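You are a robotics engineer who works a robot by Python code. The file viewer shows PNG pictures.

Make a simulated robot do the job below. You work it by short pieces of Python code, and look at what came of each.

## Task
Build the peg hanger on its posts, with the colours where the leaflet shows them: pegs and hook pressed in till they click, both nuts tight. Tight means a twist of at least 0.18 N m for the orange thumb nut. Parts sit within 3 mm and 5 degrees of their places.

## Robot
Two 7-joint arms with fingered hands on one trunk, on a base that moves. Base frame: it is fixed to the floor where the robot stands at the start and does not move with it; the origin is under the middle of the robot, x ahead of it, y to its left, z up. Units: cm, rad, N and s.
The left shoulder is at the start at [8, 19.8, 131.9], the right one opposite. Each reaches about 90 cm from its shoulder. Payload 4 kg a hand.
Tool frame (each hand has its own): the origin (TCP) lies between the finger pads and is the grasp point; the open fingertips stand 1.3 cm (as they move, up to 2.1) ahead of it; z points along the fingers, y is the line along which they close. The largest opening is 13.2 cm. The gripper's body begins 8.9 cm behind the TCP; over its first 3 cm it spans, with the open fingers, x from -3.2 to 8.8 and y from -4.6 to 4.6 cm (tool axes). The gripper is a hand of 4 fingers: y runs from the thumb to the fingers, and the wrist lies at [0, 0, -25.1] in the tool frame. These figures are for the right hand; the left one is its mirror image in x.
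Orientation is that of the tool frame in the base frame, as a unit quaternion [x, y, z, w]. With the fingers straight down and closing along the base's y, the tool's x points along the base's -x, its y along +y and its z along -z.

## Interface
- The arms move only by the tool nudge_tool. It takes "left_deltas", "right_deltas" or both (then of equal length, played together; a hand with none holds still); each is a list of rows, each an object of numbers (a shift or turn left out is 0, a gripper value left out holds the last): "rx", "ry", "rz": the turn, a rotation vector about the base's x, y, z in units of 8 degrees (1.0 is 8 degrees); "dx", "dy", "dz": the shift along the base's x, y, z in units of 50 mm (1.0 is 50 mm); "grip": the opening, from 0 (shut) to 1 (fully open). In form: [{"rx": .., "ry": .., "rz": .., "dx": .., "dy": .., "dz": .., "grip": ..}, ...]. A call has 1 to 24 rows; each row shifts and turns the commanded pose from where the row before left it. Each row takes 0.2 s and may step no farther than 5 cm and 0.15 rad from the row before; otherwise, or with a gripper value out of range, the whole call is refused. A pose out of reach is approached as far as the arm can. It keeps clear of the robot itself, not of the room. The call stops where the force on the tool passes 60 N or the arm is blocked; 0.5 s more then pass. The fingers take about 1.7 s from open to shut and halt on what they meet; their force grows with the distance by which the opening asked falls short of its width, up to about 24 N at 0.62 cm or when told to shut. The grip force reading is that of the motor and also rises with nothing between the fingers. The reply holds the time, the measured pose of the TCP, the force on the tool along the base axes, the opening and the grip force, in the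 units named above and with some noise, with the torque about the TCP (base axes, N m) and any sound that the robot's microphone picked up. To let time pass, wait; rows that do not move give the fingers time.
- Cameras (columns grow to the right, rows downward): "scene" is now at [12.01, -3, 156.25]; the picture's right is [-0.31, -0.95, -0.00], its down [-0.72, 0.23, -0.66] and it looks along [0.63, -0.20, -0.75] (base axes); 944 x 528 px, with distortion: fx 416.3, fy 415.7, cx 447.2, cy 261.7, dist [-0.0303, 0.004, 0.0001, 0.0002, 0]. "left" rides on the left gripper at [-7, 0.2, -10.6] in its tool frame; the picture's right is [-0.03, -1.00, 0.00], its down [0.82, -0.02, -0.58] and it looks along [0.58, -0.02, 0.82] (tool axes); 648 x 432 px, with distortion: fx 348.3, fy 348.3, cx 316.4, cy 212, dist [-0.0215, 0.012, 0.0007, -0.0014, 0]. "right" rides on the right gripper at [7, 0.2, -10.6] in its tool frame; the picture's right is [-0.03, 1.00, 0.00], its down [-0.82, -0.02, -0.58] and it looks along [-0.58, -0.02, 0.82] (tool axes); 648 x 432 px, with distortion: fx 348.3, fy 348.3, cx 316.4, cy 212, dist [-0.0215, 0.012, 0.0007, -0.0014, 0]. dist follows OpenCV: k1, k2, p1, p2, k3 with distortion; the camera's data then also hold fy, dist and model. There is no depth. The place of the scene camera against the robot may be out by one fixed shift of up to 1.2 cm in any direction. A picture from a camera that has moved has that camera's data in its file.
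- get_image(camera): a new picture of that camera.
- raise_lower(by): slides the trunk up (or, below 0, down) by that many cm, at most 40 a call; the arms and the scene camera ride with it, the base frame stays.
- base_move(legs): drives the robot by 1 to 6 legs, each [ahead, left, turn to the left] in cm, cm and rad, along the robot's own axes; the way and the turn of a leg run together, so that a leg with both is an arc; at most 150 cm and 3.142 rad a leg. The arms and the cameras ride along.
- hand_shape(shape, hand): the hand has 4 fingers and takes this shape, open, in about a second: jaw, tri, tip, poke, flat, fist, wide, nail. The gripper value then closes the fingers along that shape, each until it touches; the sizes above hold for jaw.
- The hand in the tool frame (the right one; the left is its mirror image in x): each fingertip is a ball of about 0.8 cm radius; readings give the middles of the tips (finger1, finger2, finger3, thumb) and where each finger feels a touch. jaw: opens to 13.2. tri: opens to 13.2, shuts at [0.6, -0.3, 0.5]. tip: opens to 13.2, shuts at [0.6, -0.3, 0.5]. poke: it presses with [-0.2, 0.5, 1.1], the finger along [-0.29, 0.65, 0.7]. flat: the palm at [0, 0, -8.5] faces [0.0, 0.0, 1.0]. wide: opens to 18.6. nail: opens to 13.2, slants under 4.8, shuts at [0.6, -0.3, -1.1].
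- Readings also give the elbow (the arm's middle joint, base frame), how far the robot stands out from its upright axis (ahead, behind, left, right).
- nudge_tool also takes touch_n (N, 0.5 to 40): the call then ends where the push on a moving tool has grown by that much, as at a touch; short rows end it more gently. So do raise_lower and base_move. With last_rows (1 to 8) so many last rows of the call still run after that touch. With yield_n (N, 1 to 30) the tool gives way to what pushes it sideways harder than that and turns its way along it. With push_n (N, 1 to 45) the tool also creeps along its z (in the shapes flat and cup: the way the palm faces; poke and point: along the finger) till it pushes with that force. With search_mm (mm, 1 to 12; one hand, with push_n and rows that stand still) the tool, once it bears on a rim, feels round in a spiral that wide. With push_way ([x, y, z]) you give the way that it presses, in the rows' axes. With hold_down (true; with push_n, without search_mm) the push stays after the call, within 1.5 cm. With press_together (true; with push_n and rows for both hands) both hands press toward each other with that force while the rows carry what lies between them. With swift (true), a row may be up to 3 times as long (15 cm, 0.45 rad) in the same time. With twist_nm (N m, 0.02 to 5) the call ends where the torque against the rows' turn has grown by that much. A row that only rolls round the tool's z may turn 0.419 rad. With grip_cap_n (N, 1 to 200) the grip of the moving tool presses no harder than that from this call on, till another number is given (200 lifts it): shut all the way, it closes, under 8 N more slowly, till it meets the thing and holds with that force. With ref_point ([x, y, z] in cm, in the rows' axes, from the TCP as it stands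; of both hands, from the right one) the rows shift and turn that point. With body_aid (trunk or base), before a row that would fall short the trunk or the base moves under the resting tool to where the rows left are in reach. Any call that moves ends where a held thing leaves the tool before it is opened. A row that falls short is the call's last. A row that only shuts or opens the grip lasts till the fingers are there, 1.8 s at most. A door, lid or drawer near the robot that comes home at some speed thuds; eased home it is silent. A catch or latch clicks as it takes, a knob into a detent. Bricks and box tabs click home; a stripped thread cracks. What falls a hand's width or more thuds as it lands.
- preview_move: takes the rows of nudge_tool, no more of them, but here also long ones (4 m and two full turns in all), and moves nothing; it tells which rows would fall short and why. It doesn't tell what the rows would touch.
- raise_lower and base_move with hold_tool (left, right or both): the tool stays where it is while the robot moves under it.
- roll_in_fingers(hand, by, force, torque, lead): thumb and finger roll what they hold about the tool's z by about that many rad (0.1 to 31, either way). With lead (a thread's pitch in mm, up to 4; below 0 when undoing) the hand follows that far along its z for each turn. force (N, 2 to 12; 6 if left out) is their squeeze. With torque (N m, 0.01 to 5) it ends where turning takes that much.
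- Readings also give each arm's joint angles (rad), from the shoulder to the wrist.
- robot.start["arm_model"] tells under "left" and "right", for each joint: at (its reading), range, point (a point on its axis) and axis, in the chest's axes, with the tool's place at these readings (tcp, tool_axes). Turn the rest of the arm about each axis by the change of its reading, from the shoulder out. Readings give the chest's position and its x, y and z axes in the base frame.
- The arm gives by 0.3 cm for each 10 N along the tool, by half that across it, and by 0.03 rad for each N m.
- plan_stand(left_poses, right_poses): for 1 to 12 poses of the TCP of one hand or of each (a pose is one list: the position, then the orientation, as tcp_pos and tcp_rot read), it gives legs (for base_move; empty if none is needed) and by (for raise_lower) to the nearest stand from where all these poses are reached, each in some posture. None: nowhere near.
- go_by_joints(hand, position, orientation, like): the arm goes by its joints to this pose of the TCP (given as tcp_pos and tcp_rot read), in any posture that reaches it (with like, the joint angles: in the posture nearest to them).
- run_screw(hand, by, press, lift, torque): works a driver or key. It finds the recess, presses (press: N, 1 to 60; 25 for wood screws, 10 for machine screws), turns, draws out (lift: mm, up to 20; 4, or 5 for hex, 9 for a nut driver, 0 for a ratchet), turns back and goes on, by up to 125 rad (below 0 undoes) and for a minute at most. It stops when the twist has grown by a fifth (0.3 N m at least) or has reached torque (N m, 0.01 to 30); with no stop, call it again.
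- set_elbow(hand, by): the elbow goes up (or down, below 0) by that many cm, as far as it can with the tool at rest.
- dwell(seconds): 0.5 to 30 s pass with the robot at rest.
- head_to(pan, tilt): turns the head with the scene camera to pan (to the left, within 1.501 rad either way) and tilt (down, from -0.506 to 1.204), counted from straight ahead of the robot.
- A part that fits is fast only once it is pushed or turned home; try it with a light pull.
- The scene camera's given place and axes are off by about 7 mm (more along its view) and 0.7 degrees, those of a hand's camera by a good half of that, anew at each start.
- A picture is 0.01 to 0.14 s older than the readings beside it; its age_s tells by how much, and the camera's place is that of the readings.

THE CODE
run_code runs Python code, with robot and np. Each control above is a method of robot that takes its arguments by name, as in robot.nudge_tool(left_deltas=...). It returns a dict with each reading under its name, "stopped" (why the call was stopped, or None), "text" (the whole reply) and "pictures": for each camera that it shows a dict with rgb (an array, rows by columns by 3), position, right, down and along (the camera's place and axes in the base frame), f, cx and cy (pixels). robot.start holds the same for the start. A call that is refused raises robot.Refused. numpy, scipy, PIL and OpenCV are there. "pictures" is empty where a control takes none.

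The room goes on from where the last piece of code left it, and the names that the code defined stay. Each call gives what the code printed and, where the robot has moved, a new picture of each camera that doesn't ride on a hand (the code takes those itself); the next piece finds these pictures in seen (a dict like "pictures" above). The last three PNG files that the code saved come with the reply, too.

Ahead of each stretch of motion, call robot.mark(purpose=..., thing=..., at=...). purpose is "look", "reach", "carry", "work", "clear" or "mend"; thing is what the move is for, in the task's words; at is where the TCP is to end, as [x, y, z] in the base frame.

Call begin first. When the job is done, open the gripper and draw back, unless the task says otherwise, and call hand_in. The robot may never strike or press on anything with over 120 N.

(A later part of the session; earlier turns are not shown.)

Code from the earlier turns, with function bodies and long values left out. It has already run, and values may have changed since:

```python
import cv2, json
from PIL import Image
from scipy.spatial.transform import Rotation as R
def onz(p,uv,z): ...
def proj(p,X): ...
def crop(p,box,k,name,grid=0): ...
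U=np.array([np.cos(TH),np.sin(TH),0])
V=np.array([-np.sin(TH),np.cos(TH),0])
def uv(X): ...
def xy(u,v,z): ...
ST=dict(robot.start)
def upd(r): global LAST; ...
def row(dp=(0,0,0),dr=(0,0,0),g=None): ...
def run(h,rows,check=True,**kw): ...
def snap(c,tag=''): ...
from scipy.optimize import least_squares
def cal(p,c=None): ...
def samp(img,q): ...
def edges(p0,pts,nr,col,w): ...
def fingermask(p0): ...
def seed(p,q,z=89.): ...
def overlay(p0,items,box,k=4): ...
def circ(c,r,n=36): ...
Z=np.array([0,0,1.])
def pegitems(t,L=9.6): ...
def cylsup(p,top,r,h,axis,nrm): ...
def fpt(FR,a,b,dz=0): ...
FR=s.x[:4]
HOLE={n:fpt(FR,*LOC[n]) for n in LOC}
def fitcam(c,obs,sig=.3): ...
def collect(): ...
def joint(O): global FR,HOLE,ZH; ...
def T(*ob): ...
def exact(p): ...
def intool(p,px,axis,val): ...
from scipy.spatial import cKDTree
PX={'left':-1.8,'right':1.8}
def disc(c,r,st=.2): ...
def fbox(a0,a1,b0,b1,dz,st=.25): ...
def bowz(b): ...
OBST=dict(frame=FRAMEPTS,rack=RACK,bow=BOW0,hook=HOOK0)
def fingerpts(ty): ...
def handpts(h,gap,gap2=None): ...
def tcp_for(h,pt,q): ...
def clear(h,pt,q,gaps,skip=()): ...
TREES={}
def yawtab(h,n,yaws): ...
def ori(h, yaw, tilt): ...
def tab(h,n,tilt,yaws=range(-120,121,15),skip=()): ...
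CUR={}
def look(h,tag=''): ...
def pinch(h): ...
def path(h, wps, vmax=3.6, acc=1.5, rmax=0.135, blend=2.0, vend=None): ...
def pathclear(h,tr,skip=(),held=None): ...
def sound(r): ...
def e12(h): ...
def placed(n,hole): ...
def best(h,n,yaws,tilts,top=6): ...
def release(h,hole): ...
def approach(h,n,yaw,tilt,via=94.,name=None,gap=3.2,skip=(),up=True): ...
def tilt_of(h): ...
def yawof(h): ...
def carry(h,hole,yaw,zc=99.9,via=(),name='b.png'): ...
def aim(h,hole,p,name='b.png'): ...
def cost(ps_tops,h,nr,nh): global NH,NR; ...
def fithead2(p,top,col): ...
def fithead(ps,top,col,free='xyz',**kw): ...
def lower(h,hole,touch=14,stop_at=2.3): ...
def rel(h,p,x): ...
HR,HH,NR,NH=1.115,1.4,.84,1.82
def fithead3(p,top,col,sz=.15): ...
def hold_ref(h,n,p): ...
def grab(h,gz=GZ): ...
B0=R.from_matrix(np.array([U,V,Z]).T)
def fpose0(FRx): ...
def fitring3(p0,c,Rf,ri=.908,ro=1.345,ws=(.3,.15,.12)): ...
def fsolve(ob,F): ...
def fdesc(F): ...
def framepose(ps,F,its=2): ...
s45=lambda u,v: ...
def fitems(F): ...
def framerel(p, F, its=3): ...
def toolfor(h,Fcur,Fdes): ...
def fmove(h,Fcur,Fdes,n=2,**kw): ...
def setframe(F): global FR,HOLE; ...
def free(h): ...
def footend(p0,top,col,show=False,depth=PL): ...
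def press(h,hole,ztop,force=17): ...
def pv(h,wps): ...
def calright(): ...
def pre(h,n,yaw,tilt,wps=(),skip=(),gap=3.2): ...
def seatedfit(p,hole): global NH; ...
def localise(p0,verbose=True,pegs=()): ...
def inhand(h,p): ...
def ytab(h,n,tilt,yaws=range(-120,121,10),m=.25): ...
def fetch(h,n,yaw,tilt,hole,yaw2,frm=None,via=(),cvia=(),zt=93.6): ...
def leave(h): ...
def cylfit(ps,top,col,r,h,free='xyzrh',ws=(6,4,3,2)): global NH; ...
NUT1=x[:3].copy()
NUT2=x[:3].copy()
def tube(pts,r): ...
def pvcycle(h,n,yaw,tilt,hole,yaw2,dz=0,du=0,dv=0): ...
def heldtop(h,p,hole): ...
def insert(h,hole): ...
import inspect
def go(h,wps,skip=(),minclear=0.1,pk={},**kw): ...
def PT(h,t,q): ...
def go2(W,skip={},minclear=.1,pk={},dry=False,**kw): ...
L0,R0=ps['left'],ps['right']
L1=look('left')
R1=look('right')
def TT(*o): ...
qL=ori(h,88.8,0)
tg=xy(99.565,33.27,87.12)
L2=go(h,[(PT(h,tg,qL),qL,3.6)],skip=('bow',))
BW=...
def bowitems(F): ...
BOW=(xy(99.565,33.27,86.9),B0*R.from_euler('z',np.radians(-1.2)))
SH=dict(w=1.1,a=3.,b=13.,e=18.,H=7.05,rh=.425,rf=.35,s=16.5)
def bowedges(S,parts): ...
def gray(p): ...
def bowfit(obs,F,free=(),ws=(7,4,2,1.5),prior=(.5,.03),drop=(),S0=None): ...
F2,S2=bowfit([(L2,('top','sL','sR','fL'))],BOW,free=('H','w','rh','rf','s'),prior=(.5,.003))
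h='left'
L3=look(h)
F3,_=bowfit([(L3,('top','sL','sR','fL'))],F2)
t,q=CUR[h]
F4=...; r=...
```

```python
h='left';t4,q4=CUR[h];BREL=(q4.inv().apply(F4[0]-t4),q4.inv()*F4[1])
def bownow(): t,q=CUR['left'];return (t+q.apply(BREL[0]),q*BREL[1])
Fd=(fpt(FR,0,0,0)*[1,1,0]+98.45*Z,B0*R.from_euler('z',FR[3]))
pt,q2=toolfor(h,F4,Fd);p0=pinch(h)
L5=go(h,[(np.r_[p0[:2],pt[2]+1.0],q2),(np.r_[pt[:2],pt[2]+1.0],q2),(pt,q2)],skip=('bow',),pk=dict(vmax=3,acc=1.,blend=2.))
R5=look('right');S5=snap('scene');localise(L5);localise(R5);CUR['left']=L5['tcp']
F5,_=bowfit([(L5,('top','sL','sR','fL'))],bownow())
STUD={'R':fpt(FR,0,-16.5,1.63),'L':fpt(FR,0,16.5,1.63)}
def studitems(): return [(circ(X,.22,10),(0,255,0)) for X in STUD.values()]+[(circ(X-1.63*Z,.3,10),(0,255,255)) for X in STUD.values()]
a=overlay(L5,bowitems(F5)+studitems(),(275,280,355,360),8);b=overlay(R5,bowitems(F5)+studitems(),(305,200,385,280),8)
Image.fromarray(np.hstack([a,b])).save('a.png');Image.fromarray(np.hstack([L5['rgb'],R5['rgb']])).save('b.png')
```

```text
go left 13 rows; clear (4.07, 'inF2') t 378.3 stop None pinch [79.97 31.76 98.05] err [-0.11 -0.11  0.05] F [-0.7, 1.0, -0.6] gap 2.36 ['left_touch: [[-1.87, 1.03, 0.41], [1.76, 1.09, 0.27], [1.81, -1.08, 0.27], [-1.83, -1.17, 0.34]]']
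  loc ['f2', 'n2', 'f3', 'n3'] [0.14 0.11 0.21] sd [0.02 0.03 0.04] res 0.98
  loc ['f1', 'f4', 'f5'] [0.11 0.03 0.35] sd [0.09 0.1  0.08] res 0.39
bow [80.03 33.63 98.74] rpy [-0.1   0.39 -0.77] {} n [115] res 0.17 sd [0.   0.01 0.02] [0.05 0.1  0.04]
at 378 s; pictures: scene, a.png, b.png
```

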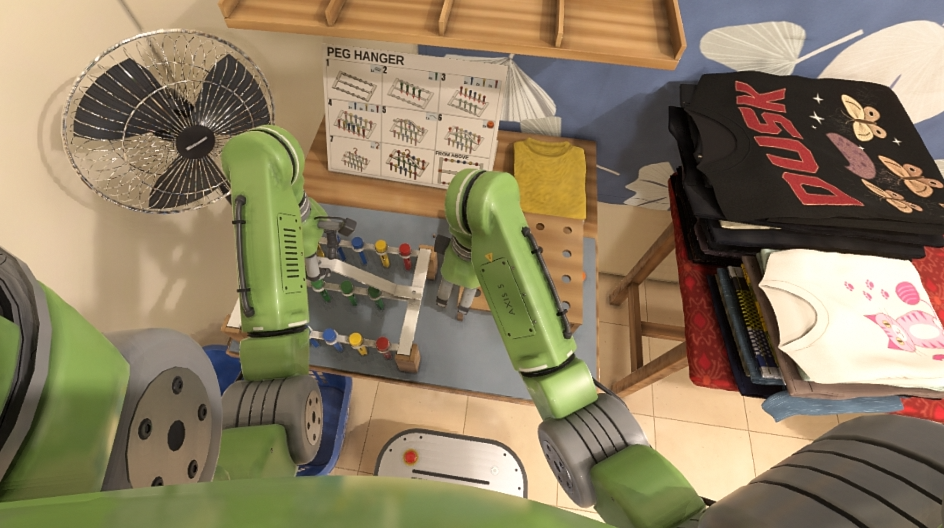

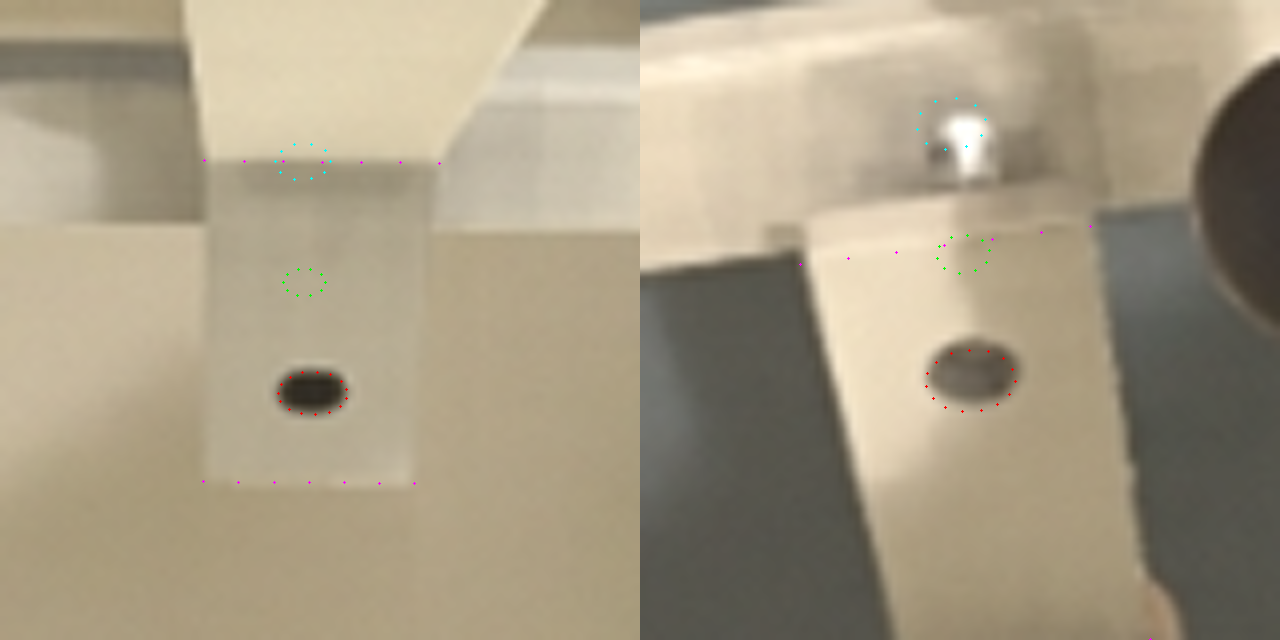

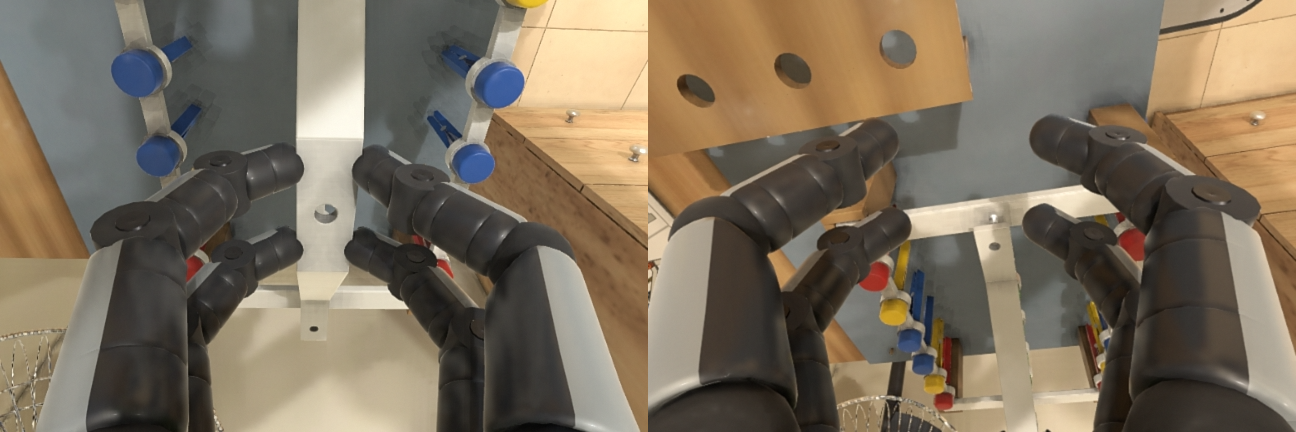

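```python
def shift(pa,pb,box):
    x0,y0,x1,y1=box;a=gray(pa)[y0:y1,x0:x1];b=gray(pb)[y0:y1,x0:x1];W=np.eye(2,3,dtype=np.float32)
    cc,W=cv2.findTransformECC(a,b,W,cv2.MOTION_TRANSLATION,(3,100,1e-5),None,3);return W[:,2],round(cc,3)
print([shift(R1,R5,b) for b in [(195,255,265,330),(440,100,500,112),(455,205,495,265),(230,30,330,110),(270,195,325,240)]])
def loc6(p0,verbose=True):
    p=cal(p0);ob=[]
    for n,X in HOLE.items():
        X=X+HH*Z;q=proj(p,X)
        if (X-p['position'])@p['along']<3 or not(10<q[0]<638 and 5<q[1]<425) or fingermask(p0)[int(q[1]),int(q[0])]: continue
        x,info=seatedfit(p0,n)
        if x is not None and info[0][0]>40 and info[1]<.5: ob.append((n,X,proj(p,x[:3]),uv(x[:3]-X)))
    for o in ob: print(o[0],o[3])
    return ob
ob=loc6(L5);print();ob2=loc6(R5)
hx=lambda F,s:F[0]+F[1].apply([0,16.5*s,-7.05])
print('holes',uv(hx(F5,1)),uv(hx(F5,-1)),'studs',uv(STUD['L']),uv(STUD['R']))
print('R5 hole',uv(onz(cal(R5),((974-640)/8+305-.44,371/8+200-.44),hx(F5,-1)[2])))
```

```text
[(array([-1.1 ,  0.03], dtype=float32), 0.938), (array([-1.79,  0.18], dtype=float32), 0.892), (array([-0.8 , -0.65], dtype=float32), 0.981), (array([-2.2 ,  0.04], dtype=float32), 0.972), (array([-6.43,  0.01], dtype=float32), 0.967)]
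F2 [-0.01 -0.02  0.  ]
N2 [-0.02  0.04  0.  ]
F3 [-0.02 -0.03  0.  ]
N3 [0.01 0.   0.  ]

F0 [-0.06 -0.05  0.  ]
F1 [-0.02 -0.01  0.  ]
F2 [-0.05 -0.01  0.  ]
F3 [-0.02 -0.04  0.  ]
F4 [-0.04 -0.03  0.  ]
F5 [ 0.02 -0.04  0.  ]
holes [80.21 50.11 91.66] [79.76 17.12 91.72] studs [80.28 50.15 90.25] [79.73 17.16 90.25]
R5 hole [79.72 17.01 91.72]
at 378 s; pictures: none, as the robot has not moved
```

```python
h='left'
def bowlook(name='a.png'):
    global BREL
    L=look('left');localise(L,False);CUR['left']=L['tcp'];Rr=look('right');localise(Rr,False)
    F,_=bowfit([(L,('top','sL','sR','fL'))],bownow());t,q=CUR['left'];n=(q.inv().apply(F[0]-t),q.inv()*F[1])
    print(' slip',n[0]-BREL[0],np.degrees((n[1]*BREL[1].inv()).as_rotvec()),'F',ST['left_force'],ST['left_ft_torque'],'L',uv(hx(F,1)-STUD['L']),'R',uv(hx(F,-1)-STUD['R']));BREL=n
    a=overlay(L,studitems(),(275,280,355,360),8);b=overlay(Rr,studitems(),(305,190,385,270),8);Image.fromarray(np.hstack([a,b])).save(name);return F,L,Rr
t,q=CUR[h];BREL=(q.inv().apply(F5[0]-t),q.inv()*F5[1])
Fd=(fpt(FR,0,0,0)*[1,1,0]+97.95*Z-.01*U,B0*R.from_euler('z',FR[3]))
r=fmove(h,F5,Fd,n=2,touch_n=4);print(r['stopped'],r['left_mean force'] if 'left_mean force' in r else None)
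F6,L6,R6=bowlook()
```

```text
None [0.31, 0.06, -0.34]
bow [79.95 33.57 97.91] rpy [-0.01 -0.13 -0.7 ] {} n [119] res 0.16 sd [0.   0.01 0.02] [0.06 0.09 0.04]
 slip [0. 0. 0.] [-0.21 -0.01 -0.1 ] F [0.6, 0.7, -1.0] [-0.05, -0.02, -0.02] L [-0.11 -0.08  0.61] R [ 0.04 -0.09  0.62]
at 379 s; pictures: scene, a.png
```

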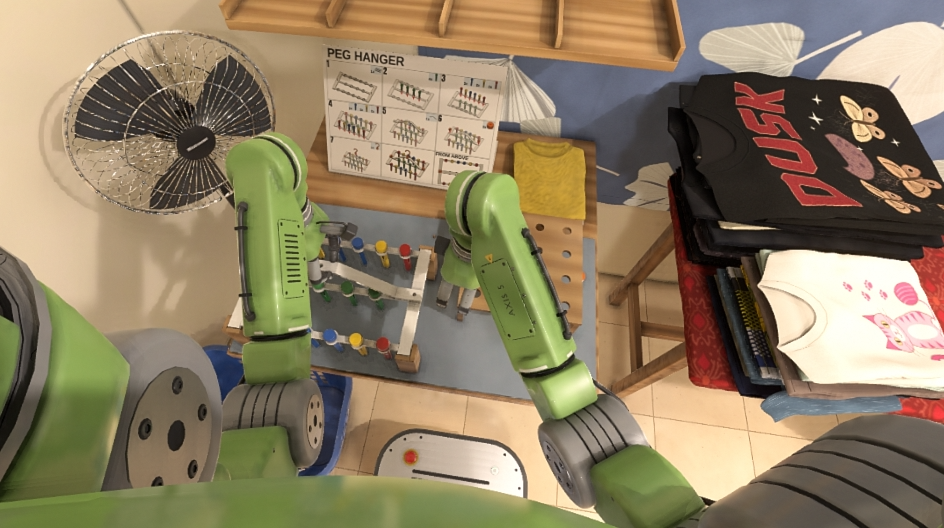

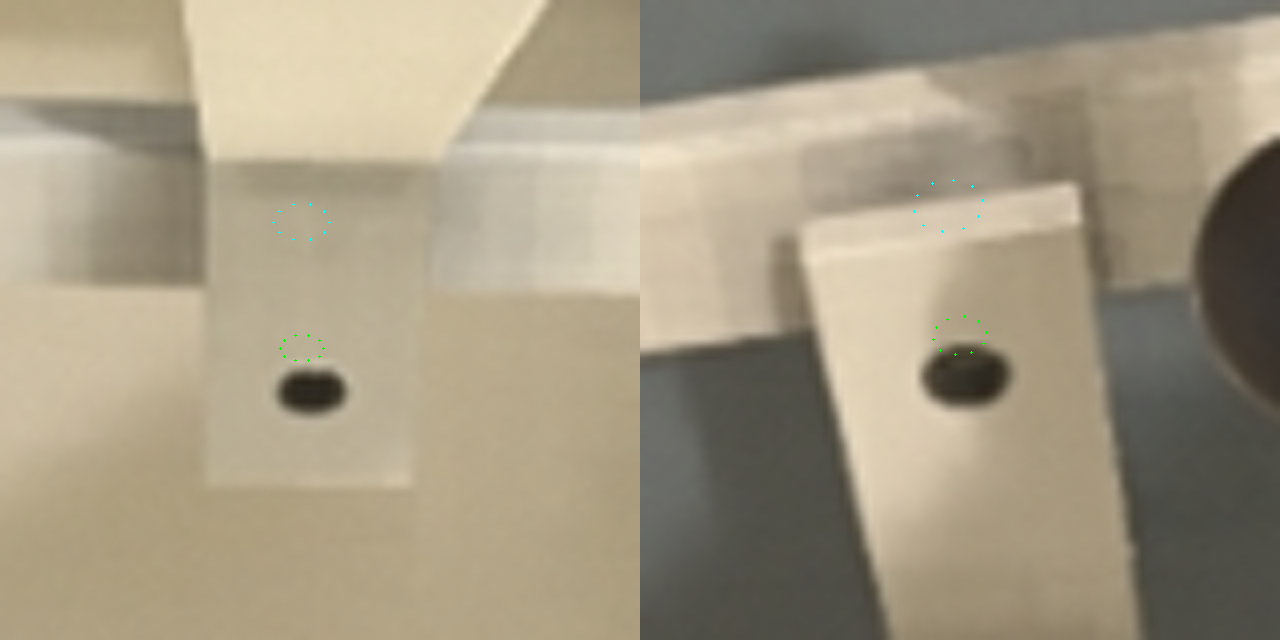

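```python
import io,contextlib
def relstud(L,F):
    with contextlib.redirect_stdout(io.StringIO()): ob=loc6(L)
    A=np.array([uv(o[1])[:2] for o in ob]);Dd=np.array([o[3][:2] for o in ob]);c=A.mean(0)
    M=np.zeros((2*len(A),4));M[0::2,0]=1;M[1::2,1]=1;M[0::2,2]=-(A-c)[:,1];M[1::2,2]=(A-c)[:,0];M[0::2,3]=(A-c)[:,0];M[1::2,3]=(A-c)[:,1]
    x=np.linalg.lstsq(M,Dd.ravel(),rcond=None)[0];o={}
    for k,s in (('L',1),('R',-1)):
        S=uv(STUD[k]);d=S[:2]-c;S[:2]+=x[:2]+x[2]*np.array([-d[1],d[0]]);o[k]=uv(hx(F,s))-S
    print([b[0] for b in ob],'yaw',round(np.degrees(x[2]),2),'scale',round(x[3],4),o);return o
relstud(L5,F5);relstud(L6,F6)
for i in range(2):
    L=look('left');localise(L,False);F,_=bowfit([(L,('top','sL','sR','fL'))],F6);relstud(L,F)
print(shift(R1,R6,(230,30,330,110)),shift(R1,R6,(455,205,495,265)),shift(R1,R6,(195,255,265,330)))
```

```text
['F2', 'N2', 'F3', 'N3'] yaw -0.14 scale -0.0007 {'L': array([-0.11, -0.03,  1.41]), 'R': array([ 0.08, -0.04,  1.47])}
['F2', 'N2', 'F3'] yaw -0.18 scale -0.0004 {'L': array([-0.15, -0.1 ,  0.61]), 'R': array([ 0.1 , -0.1 ,  0.62])}
bow [79.95 33.57 97.92] rpy [-0.01 -0.13 -0.7 ] {} n [119] res 0.17 sd [0.   0.01 0.02] [0.06 0.09 0.04]
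['F2', 'N2', 'F3'] yaw -0.18 scale -0.0004 {'L': array([-0.15, -0.1 ,  0.61]), 'R': array([ 0.1 , -0.1 ,  0.62])}
bow [79.95 33.57 97.92] rpy [-0.01 -0.14 -0.7 ] {} n [118] res 0.16 sd [0.   0.01 0.02] [0.06 0.09 0.04]
['F2', 'N2', 'F3'] yaw -0.18 scale -0.0004 {'L': array([-0.15, -0.1 ,  0.61]), 'R': array([ 0.1 , -0.1 ,  0.62])}
(array([-2.88,  0.6 ], dtype=float32), 0.939) (array([-0.74, -0.52], dtype=float32), 0.979) (array([-1.48,  0.27], dtype=float32), 0.925)
at 379 s; pictures: none, as the robot has not moved
```

```python
r=run(h,[row(.03*U+.08*V,(0,0,np.radians(-.37))),row(-.2*Z),row(-.25*Z),row(-.25*Z),row(),row()],check=False,touch_n=4);print(r['stopped'],r.get('left_mean force'))
F7,L7,R7=bowlook();relstud(L7,F7)
```

```text
None [0.02, -0.22, -0.45]
bow [79.83 33.72 96.95] rpy [ 0.17 -0.16 -1.26] {} n [121] res 0.16 sd [0.   0.01 0.01] [0.05 0.08 0.03]
 slip [ 0.05 -0.01  0.06] [0.06 0.18 0.07] F [1.2, -0.1, -0.8] [0.01, -0.01, -0.01] L [-0.07  0.08 -0.3 ] R [-0.25  0.09 -0.4 ]
['F3'] yaw 0.0 scale 0.0 {'L': array([ 0.2 ,  0.17, -0.3 ]), 'R': array([ 0.02,  0.18, -0.4 ])}
at 381 s; pictures: scene, a.png
```

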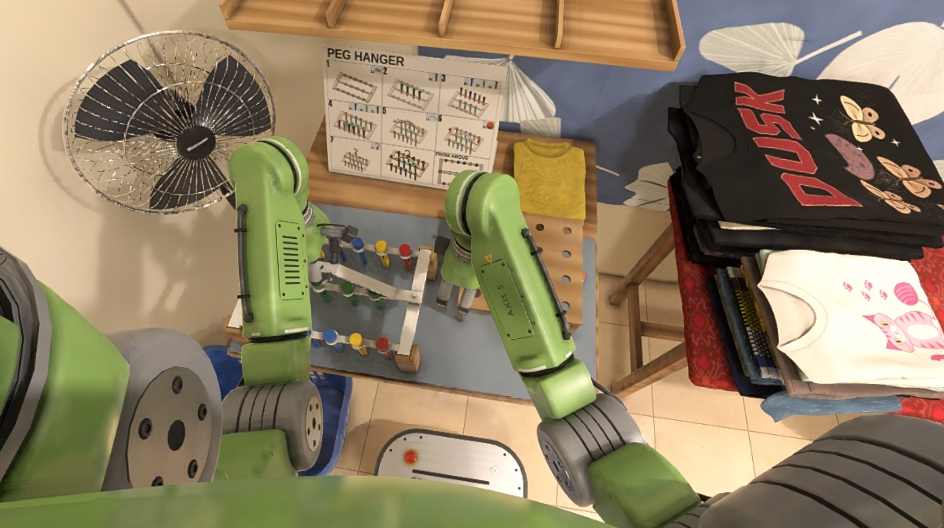

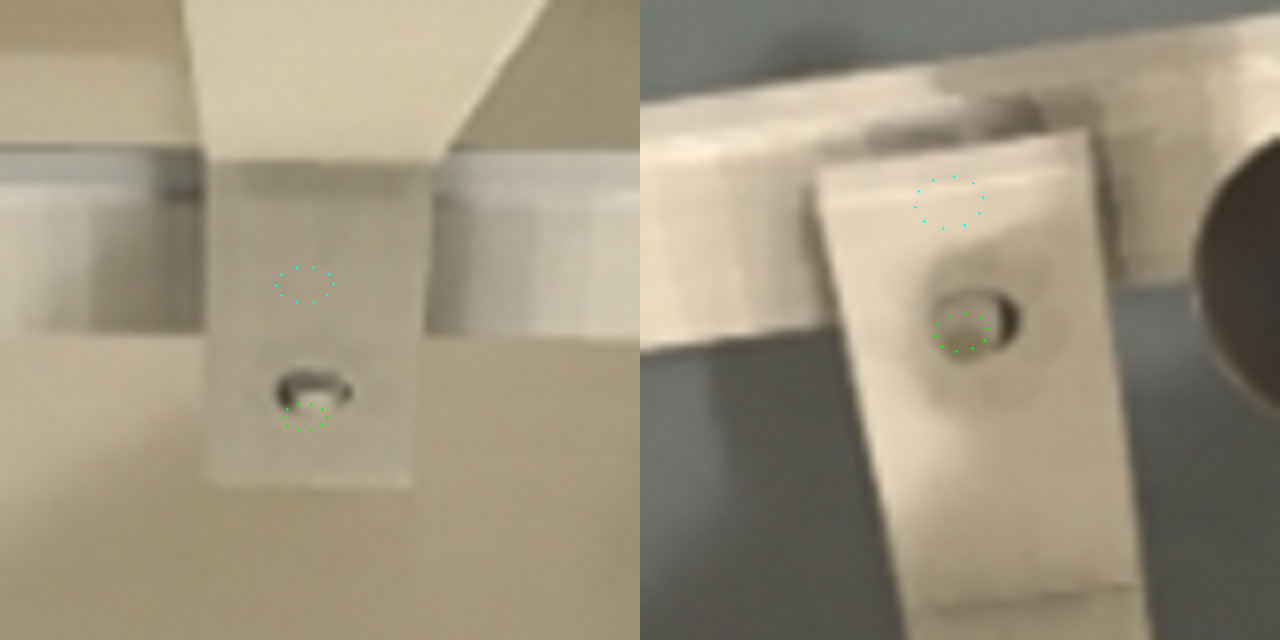

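```python
r=run(h,[row(-.3*Z+.015*U)]*5+[row(),row()],check=False,touch_n=6);print(r['stopped'],r.get('left_mean force'),r.get('heard'))
F8,L8,R8=bowlook();relstud(L8,F8)
```

```text
stopped in row 6 (left hand): the force on the tool changed by as much as was asked; the commanded pose now lies on the row's line, as far along as the tool got None None
bow [80.13 33.71 96.36] rpy [-0.12  0.24 -1.12] {} n [120] res 0.12 sd [0.   0.01 0.01] [0.05 0.07 0.03]
 slip [ 0.01 -0.   -0.02] [ 0.39 -0.21 -0.16] F [-1.4, 0.5, 1.3] [-0.04, 0.05, 0.04] L [ 0.14  0.04 -0.97] R [ 0.05  0.04 -0.91]
['F2', 'N2'] yaw -0.16 scale -0.0005 {'L': array([ 0.1 ,  0.04, -0.97]), 'R': array([ 0.1 ,  0.04, -0.91])}
at 382 s; pictures: scene, a.png
```

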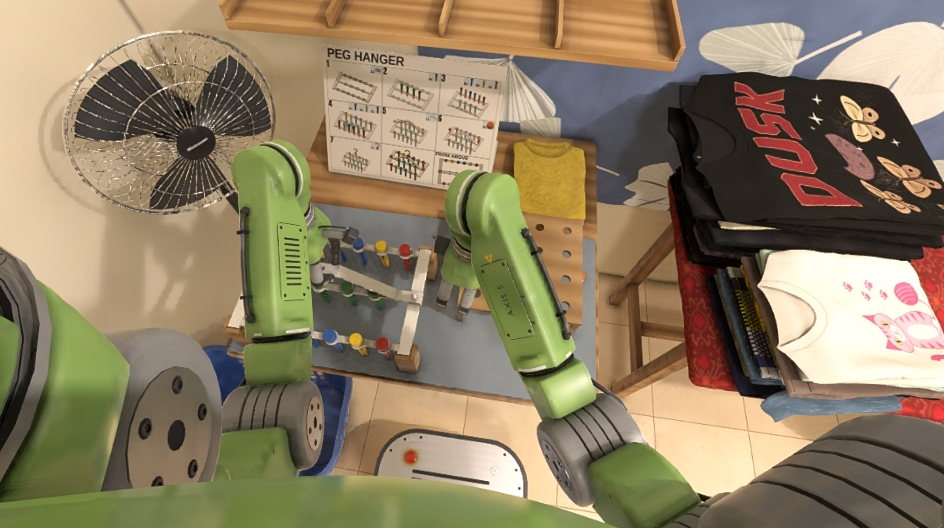

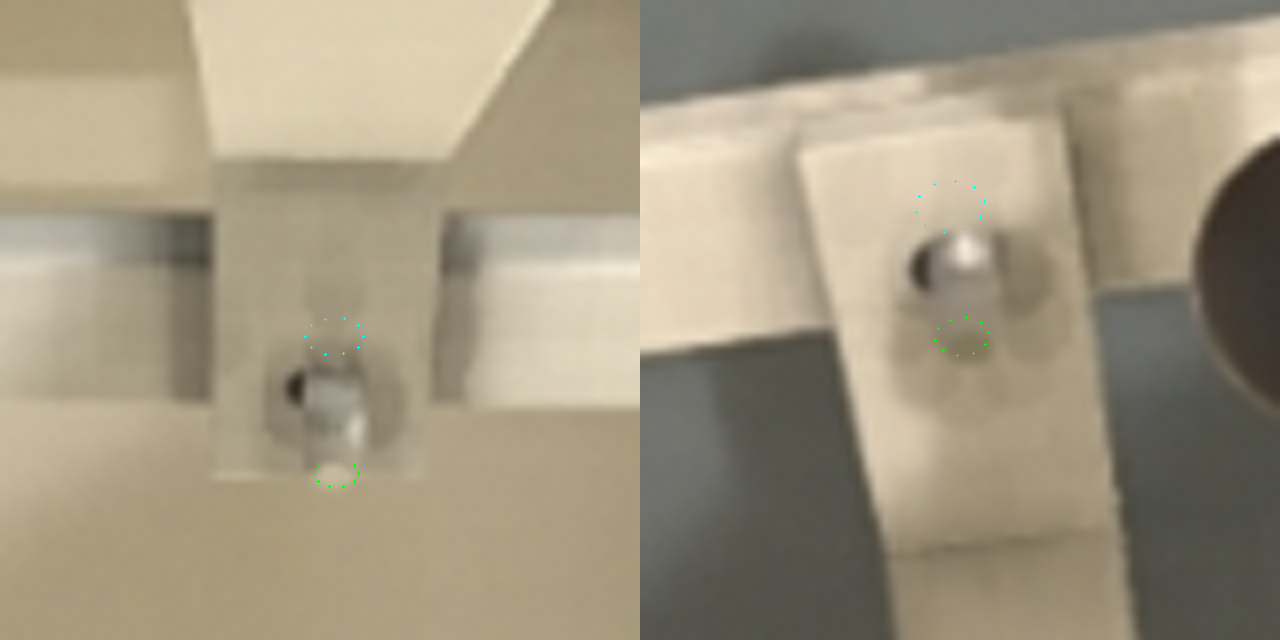

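```python
robot.mark(purpose='clear',thing='white bow',at=list(xy(84,32,101)))
r=run(h,[row(g=4./13.2)],check=False);print(r.get('left_touch'),r.get('heard'),ST['left_force'])
F9,L9,R9=bowlook();relstud(L9,F9)
print(NUT1,NUT2,uv(NUT1),uv(NUT2))
O=np.array([uv(x) for x in OBST['rack']]);top=O[O[:,2]>86.5]
for u0 in (80,90,93,96,102): s=top[np.abs(top[:,0]-u0)<.5];print(u0,s[:,1].min(),s[:,1].max())
print(O[O[:,2]<85][::60]);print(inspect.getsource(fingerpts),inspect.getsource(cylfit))
```

```text
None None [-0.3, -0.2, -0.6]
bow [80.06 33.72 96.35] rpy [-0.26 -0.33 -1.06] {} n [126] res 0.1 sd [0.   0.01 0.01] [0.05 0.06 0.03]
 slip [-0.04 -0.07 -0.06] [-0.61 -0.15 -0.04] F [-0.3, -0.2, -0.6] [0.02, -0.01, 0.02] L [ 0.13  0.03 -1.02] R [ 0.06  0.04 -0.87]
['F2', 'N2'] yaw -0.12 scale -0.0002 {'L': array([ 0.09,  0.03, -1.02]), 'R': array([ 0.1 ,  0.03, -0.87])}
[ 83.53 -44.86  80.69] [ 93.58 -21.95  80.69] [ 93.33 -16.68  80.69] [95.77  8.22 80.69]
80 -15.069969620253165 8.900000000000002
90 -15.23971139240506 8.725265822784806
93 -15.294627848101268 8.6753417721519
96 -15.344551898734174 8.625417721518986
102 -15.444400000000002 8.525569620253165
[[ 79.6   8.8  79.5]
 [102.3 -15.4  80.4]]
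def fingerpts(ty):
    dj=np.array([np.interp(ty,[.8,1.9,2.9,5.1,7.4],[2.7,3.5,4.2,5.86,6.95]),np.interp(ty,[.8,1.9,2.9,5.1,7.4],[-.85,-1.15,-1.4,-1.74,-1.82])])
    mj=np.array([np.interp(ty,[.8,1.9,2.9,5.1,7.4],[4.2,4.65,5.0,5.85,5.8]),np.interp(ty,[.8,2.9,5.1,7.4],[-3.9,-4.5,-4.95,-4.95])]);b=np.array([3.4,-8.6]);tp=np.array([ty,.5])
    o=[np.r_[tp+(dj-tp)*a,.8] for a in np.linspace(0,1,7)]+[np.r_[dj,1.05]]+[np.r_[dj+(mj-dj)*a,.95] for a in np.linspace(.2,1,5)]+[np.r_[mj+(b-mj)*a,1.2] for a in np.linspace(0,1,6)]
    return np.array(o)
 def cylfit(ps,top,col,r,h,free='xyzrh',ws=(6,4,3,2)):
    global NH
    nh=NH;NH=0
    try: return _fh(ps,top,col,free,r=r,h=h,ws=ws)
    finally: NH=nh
at 383 s; pictures: scene, a.png
```

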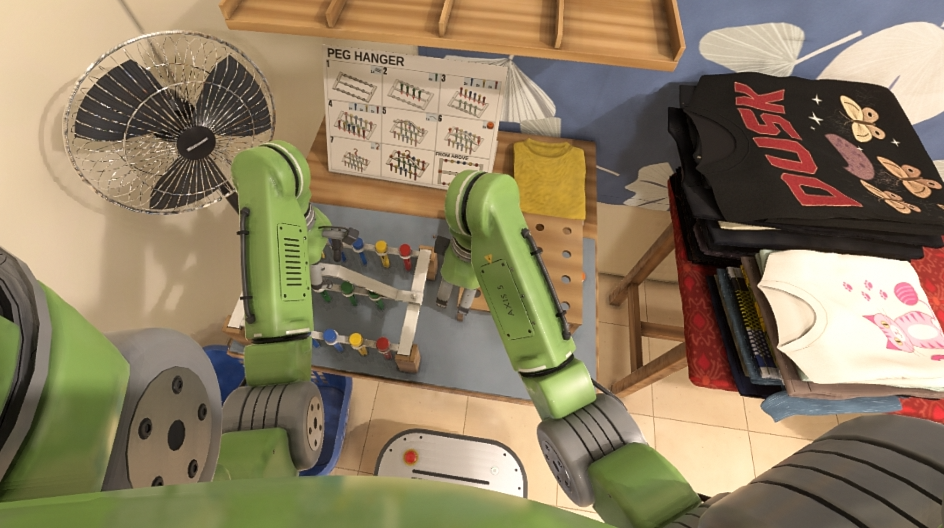

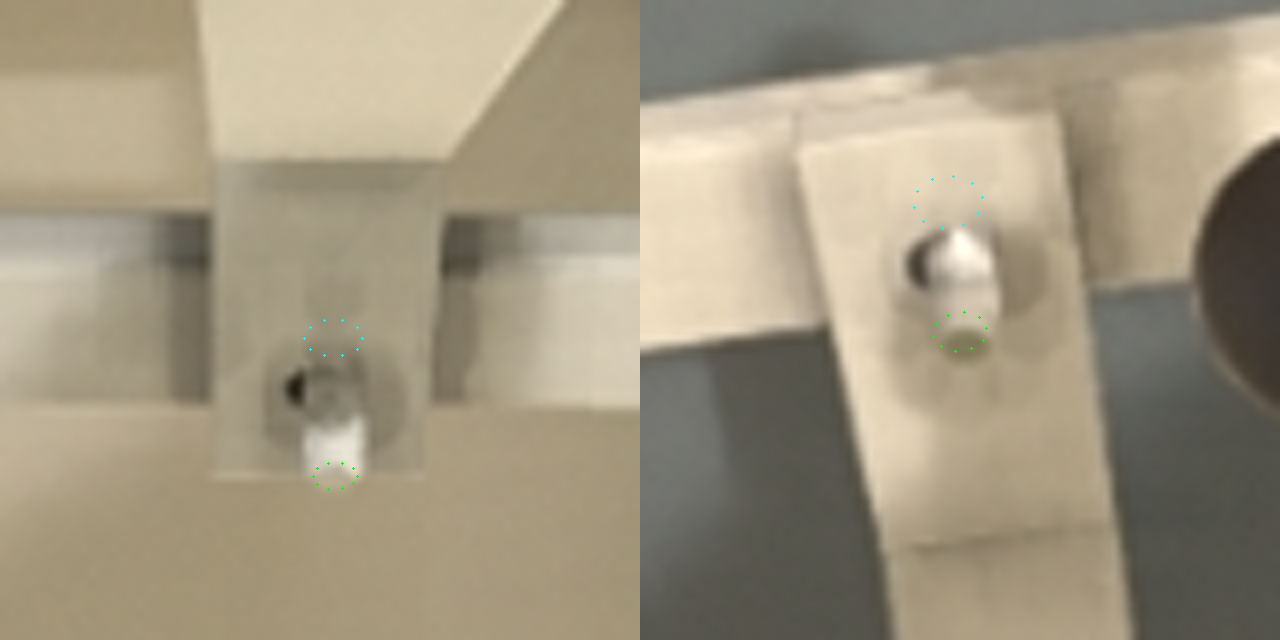

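```python
BOW=(xy(80.06,33.69,96.33),B0*R.from_euler('z',FR[3]))
prof=lambda b:np.interp(np.abs(b),[0,3,13,18],[0,0,-7.05,-7.05])
P_=np.array([[a,b,prof(b)+dz] for a in np.linspace(-1.1,1.1,8) for b in np.arange(-18,18.01,.25) for dz in (0,-.55)])
OBST['bow']=BOW[0]+BOW[1].apply(P_)
OBST['pins']=np.vstack([circ(xy(99.4,16.8,80.0),.3,8),circ(xy(99.9,49.6,80.),.3,8)])
def bodypts(h):
    sg=np.sign(PX[h]);o=[[x,y,z,.5] for x in np.linspace(-2.8,2.8,7) for y in np.linspace(-4.1,4.1,9) for z in(-9.4,-11,-12.5,-14)]
    o+=[[0,0,z,4.6] for z in np.arange(-16,-27,-2)]+[[sg*x,y,z,1.] for x in np.arange(3,8.1,1) for y in(-1.5,0,1.5) for z in(-9.9,-11.5)]
    return np.array(o)
def clearT(h,t,q,gaps,skip=()):
    o={}
    for n,O in OBST.items():
        if n in skip: continue
        if TREES.get(n,(None,))[0] is not O: TREES[n]=(O,cKDTree(O))
        d=99
        for g in gaps:
            H=np.vstack([handpts(h,*np.atleast_1d(g)),bodypts(h)]);d=min(d,(TREES[n][1].query(t+q.apply(H[:,:3]))[0]-H[:,3]).min())
        if d<3: o[n]=round(float(d),2)
    H=np.vstack([handpts(h,*np.atleast_1d(gaps[0])),bodypts(h)]);o['mat']=round(float(((t+q.apply(H[:,:3]))[:,2]-H[:,3]).min()-79.3),2)
    return o
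def tB(h,pt,q): return np.array(pt)-q.apply([-PX[h],0,.5])
def pinchB(h): t,q=CUR[h];return t+q.apply([-PX[h],0,.5])
for tilt in (0,3,4,5,6):
    q=ori('right',89,tilt);print('N1',tilt,clearT('right',tB('right',NUT1-.3*Z,q),q,[3.6,2.]))
for yaw in (90,80,70,60):
  for tilt in (-50,-55,-60,-65):
    q=ori('left',yaw,tilt);print('N2',yaw,tilt,clearT('left',tB('left',NUT2-.45*Z,q),q,[3.6,2.]))
```

```text
N1 0 {'rack': 0.19, 'mat': 0.29}
N1 3 {'rack': 0.53, 'mat': 0.1}
N1 4 {'rack': 0.65, 'mat': 0.04}
N1 5 {'rack': 0.76, 'mat': -0.02}
N1 6 {'rack': 0.88, 'mat': -0.08}
N2 90 -50 {'rack': 0.11, 'frame': -0.56, 'inF1': 2.74, 'inF0': 0.64, 'mat': 0.14}
N2 90 -55 {'rack': 0.55, 'frame': -0.51, 'inF1': 1.57, 'inF0': 0.4, 'mat': 0.14}
N2 90 -60 {'rack': 1.03, 'frame': -0.64, 'inF1': 0.65, 'inF2': 1.97, 'inF0': 0.29, 'mat': 0.14}
N2 90 -65 {'rack': 1.43, 'frame': -0.72, 'inF1': 0.2, 'inF2': 0.72, 'inF0': 0.45, 'inF3': 2.29, 'pins': 2.53, 'mat': 0.14}
N2 80 -50 {'rack': -0.27, 'frame': 0.4, 'inF0': 2.41, 'mat': 0.14}
N2 80 -55 {'rack': 0.09, 'frame': 0.43, 'inF0': 2.39, 'mat': 0.14}
N2 80 -60 {'rack': 0.54, 'frame': 0.53, 'inF0': 2.4, 'mat': 0.14}
N2 80 -65 {'rack': 1.02, 'frame': 0.54, 'inF0': 2.4, 'mat': 0.14}
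N2 70 -50 {'rack': -0.81, 'frame': 1.27, 'mat': 0.14}
N2 70 -55 {'rack': -0.38, 'frame': 1.17, 'mat': 0.14}
N2 70 -60 {'rack': 0.08, 'frame': 1.31, 'mat': 0.14}
N2 70 -65 {'rack': 0.27, 'frame': 1.58, 'mat': 0.14}
N2 60 -50 {'rack': -1.05, 'frame': 1.7, 'mat': 0.14}
N2 60 -55 {'rack': -0.76, 'frame': 1.77, 'mat': 0.14}
N2 60 -60 {'rack': -0.37, 'frame': 1.92, 'mat': 0.14}
N2 60 -65 {'rack': -0.05, 'frame': 2.21, 'mat': 0.14}
at 383 s; pictures: none, as the robot has not moved
```

```python
look('left');look('right')
qL=ori('left',80,-20);qR=ori('right',89,4);pL=pinch('left')
tR=tB('right',NUT1+8.9*Z-.6*V,qR)
W={'left':[(pL+3.5*Z,None,4.0),(PT('left',xy(97,33,100),qL),qL,3.6)],'right':[(PT('right',tR+2.5*Z+4*V-2*U,qR),qR,3.8),(PT('right',tR,qR),qR,3.8)]}
robot.mark(purpose='reach',thing='orange thumb nut',at=list(tB('right',NUT1-.3*Z,qR)))
ps=go2(W,skip={'left':()});Ra=ps['right']
print(ST['right_joint angles'],ST['left_joint angles'])
Image.fromarray(np.hstack([ps['left']['rgb'],overlay(Ra,[(circ(NUT1,1.29),(255,0,255))],(0,0,648,432),1)])).save('a.png')
```

```text
go2 12 {'left': (0.75, 'bow'), 'right': (1.69, 'rack')} 386.9 None {'left': (array([-0.03,  0.04, -0.08]), [-1.1, 0.7, -0.3]), 'right': (array([ 0.21, -0.05,  0.12]), [0.2, 0.1, -0.7])} []
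[0.154, 0.136, 0.517, 1.108, 2.435, 2.208, -0.909] [0.307, 0.38, 0.613, 0.845, 2.409, 2.608, 1.707]
at 387 s; pictures: scene, a.png
```

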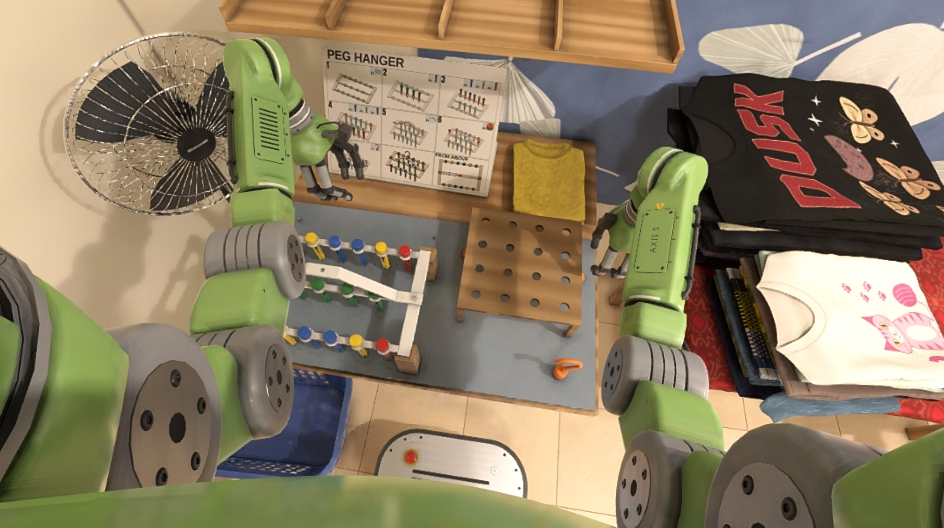

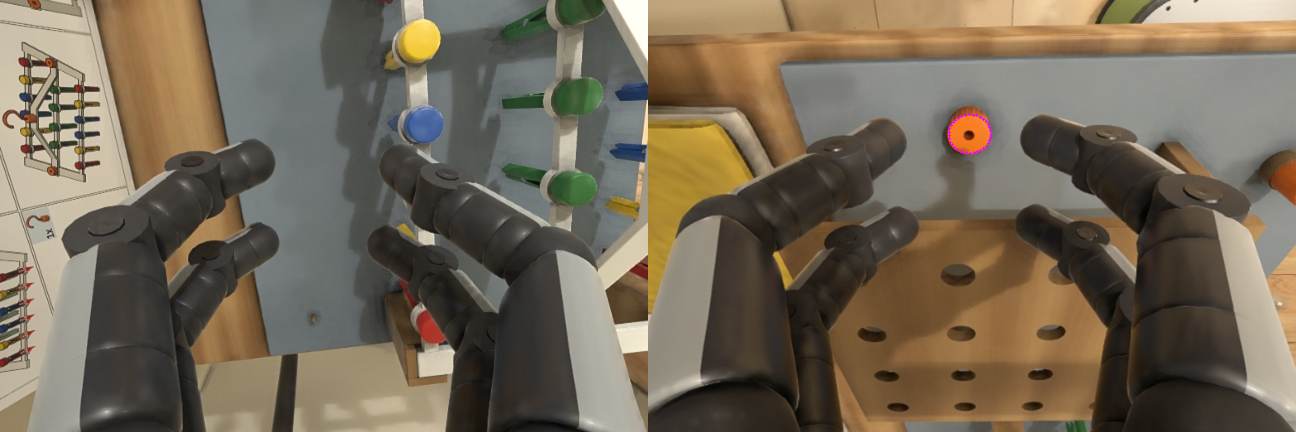

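```python
x,info=cylfit([Ra],NUT1,'o',1.29,1.4,'xyrh');print(uv(x[:3]),x[3:],info)
a=crop(Ra,(285,95,360,170),8,None,10);b=crop(Ra,(270,195,370,295),6,None,10);Image.fromarray(np.hstack([a,b])).save('a.png')
for y in (217,219,221): print(y,uv(onz(cal(Ra),(320,y),87.8)),uv(onz(cal(Ra),(320,y),87.0)))
print(uv(cal(Ra)['position']),uv(pinchB('right')),ST['right_fingertips'])
```

```text
[ 93.41 -16.59  80.69] [1.3  1.49] ([70], 0.13)
217 [ 93.53 -16.08  87.8 ] [ 93.54 -15.39  87.  ]
219 [ 93.53 -15.95  87.8 ] [ 93.55 -15.26  87.  ]
221 [ 93.54 -15.83  87.8 ] [ 93.55 -15.13  87.  ]
[ 93.35 -26.63 100.19] [ 93.53 -17.33  89.72] [[1.77, 2.77, 0.5], [-1.83, 2.75, 0.51], [-1.81, -2.75, 0.49], [1.95, -2.8, 0.49]]
at 387 s; pictures: a.png
```

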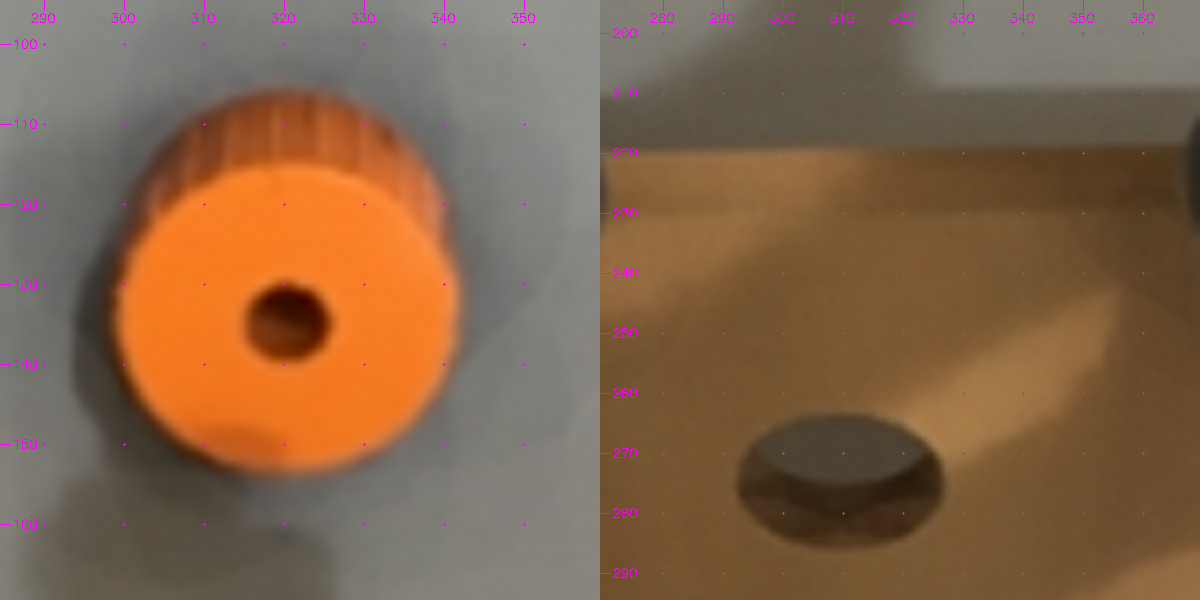

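```python
h='right';NUT1=x[:3].copy();NR,NHt=1.3,1.48;qR=ori(h,89,4)
tg=tB(h,NUT1+1.3*Z-.12*V,qR)
Rb=go(h,[(PT(h,tg,qR),qR,3.8)],touch_n=8)
x,info=cylfit([Rb],NUT1,'o',NR,NHt,'xyz');print(uv(x[:3]),info,'nut-pinch',uv(x[:3]-pinchB(h)))
Image.fromarray(overlay(Rb,[(circ(x[:3],NR),(255,0,255))],(170,80,480,432),2.5)).save('a.png')
```

```text
go right 5 rows; clear (0.57, 'rack') t 390.5 stop None pinch [ 93.32 -20.28  81.63] err [-0.02  0.02 -0.11] F [0.8, -0.8, -0.3] gap 3.89 []
Traceback (most recent call last):
  File "code128", line 4, in <module>
    x,info=cylfit([Rb],NUT1,'o',NR,NHt,'xyz');print(uv(x[:3]),info,'nut-pinch',uv(x[:3]-pinchB(h)))
                                                       ~^^^^
TypeError: 'NoneType' object is not subscriptable
at 391 s; pictures: scene
```

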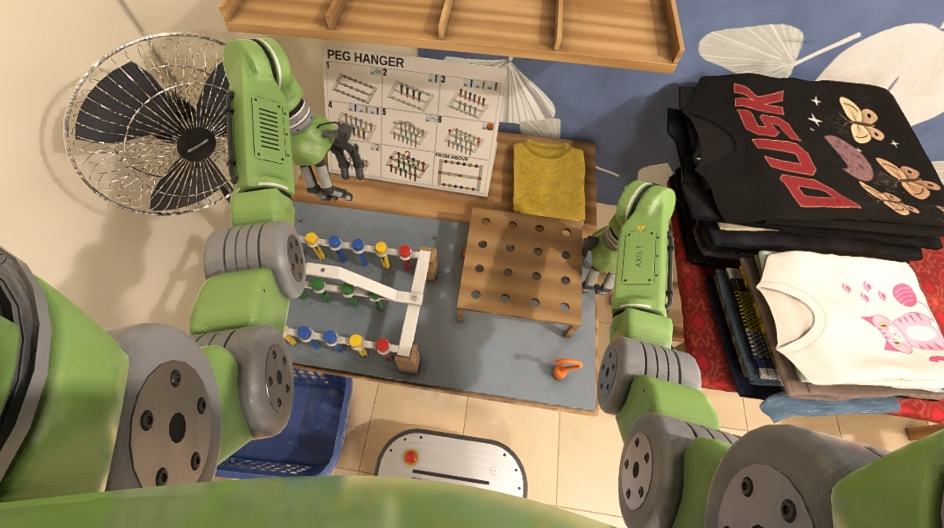

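```python
Image.fromarray(overlay(Rb,[(circ(NUT1,NR),(255,0,255))],(170,80,480,432),2.5)).save('a.png');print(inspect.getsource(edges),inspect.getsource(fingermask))
```

```text
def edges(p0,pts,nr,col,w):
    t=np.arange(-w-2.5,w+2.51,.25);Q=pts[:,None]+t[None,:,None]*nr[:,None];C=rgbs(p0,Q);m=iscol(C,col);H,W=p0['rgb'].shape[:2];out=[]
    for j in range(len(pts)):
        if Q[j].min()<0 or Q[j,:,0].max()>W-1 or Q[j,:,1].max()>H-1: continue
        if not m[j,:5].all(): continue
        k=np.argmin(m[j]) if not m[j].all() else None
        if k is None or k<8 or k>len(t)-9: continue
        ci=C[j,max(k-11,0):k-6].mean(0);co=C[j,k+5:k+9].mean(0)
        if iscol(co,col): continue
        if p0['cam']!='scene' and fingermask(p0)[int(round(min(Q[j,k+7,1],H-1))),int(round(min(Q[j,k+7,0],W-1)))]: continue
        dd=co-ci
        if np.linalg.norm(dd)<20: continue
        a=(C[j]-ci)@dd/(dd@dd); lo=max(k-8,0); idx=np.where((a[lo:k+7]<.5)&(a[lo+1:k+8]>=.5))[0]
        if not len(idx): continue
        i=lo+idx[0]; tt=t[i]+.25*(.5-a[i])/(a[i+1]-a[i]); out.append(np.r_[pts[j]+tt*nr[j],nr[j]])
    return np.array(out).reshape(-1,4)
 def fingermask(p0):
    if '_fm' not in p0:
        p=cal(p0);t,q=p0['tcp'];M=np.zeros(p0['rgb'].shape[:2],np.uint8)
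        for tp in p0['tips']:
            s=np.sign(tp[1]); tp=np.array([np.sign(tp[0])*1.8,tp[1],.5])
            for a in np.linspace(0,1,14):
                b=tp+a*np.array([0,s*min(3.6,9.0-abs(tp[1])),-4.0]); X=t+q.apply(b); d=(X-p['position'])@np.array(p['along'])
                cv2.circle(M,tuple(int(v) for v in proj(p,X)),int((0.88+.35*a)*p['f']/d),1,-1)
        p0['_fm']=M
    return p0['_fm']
at 391 s; pictures: a.png
```

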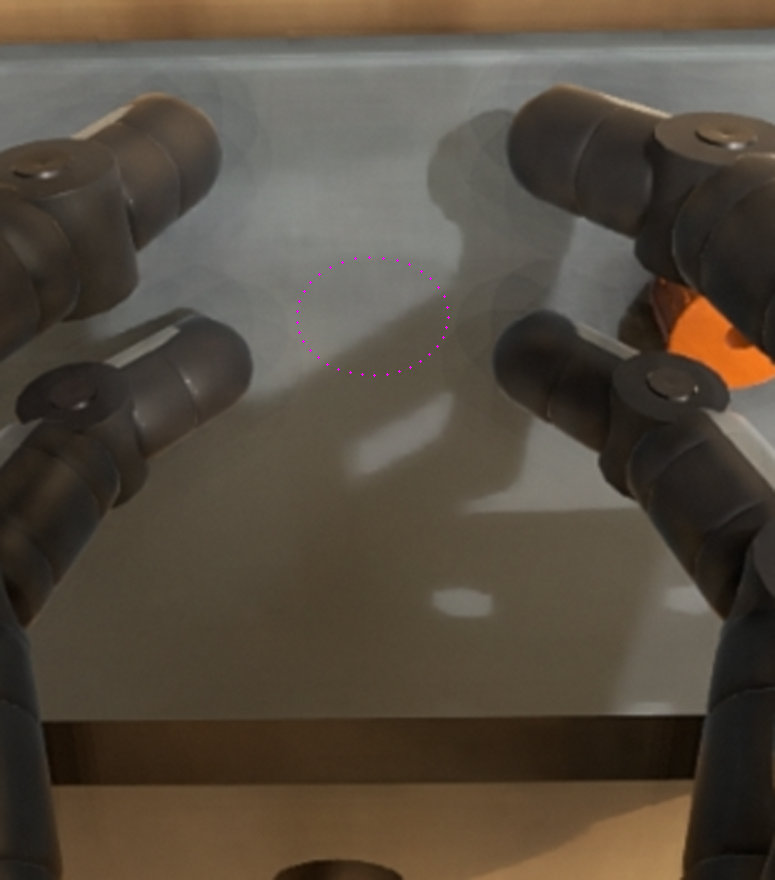

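```python
print(LAST.get('heard'),LAST.get('right_touch'))
Rc=look('right');Sc=snap('scene')
c=onz(cal(Rc),(466,214),80.7);x,info=cylfit([Rc],c,'o',NR,NHt,'xy',ws=(10,6,4,2));print(uv(c),uv(x[:3]) if x is not None else None,info)
Image.fromarray(overlay(Rc,[(circ(x[:3] if x is not None else c,NR),(255,0,255))],(0,0,648,432),2)).save('a.png')
crop(Sc,(430,190,650,420),4,'b.png')
print(uv(cal(Rc)['position']))
```

```text
None None
[ 86.93 -15.97  80.7 ] None [8]
[ 93.19 -26.01  92.35]
at 391 s; pictures: a.png, b.png
```

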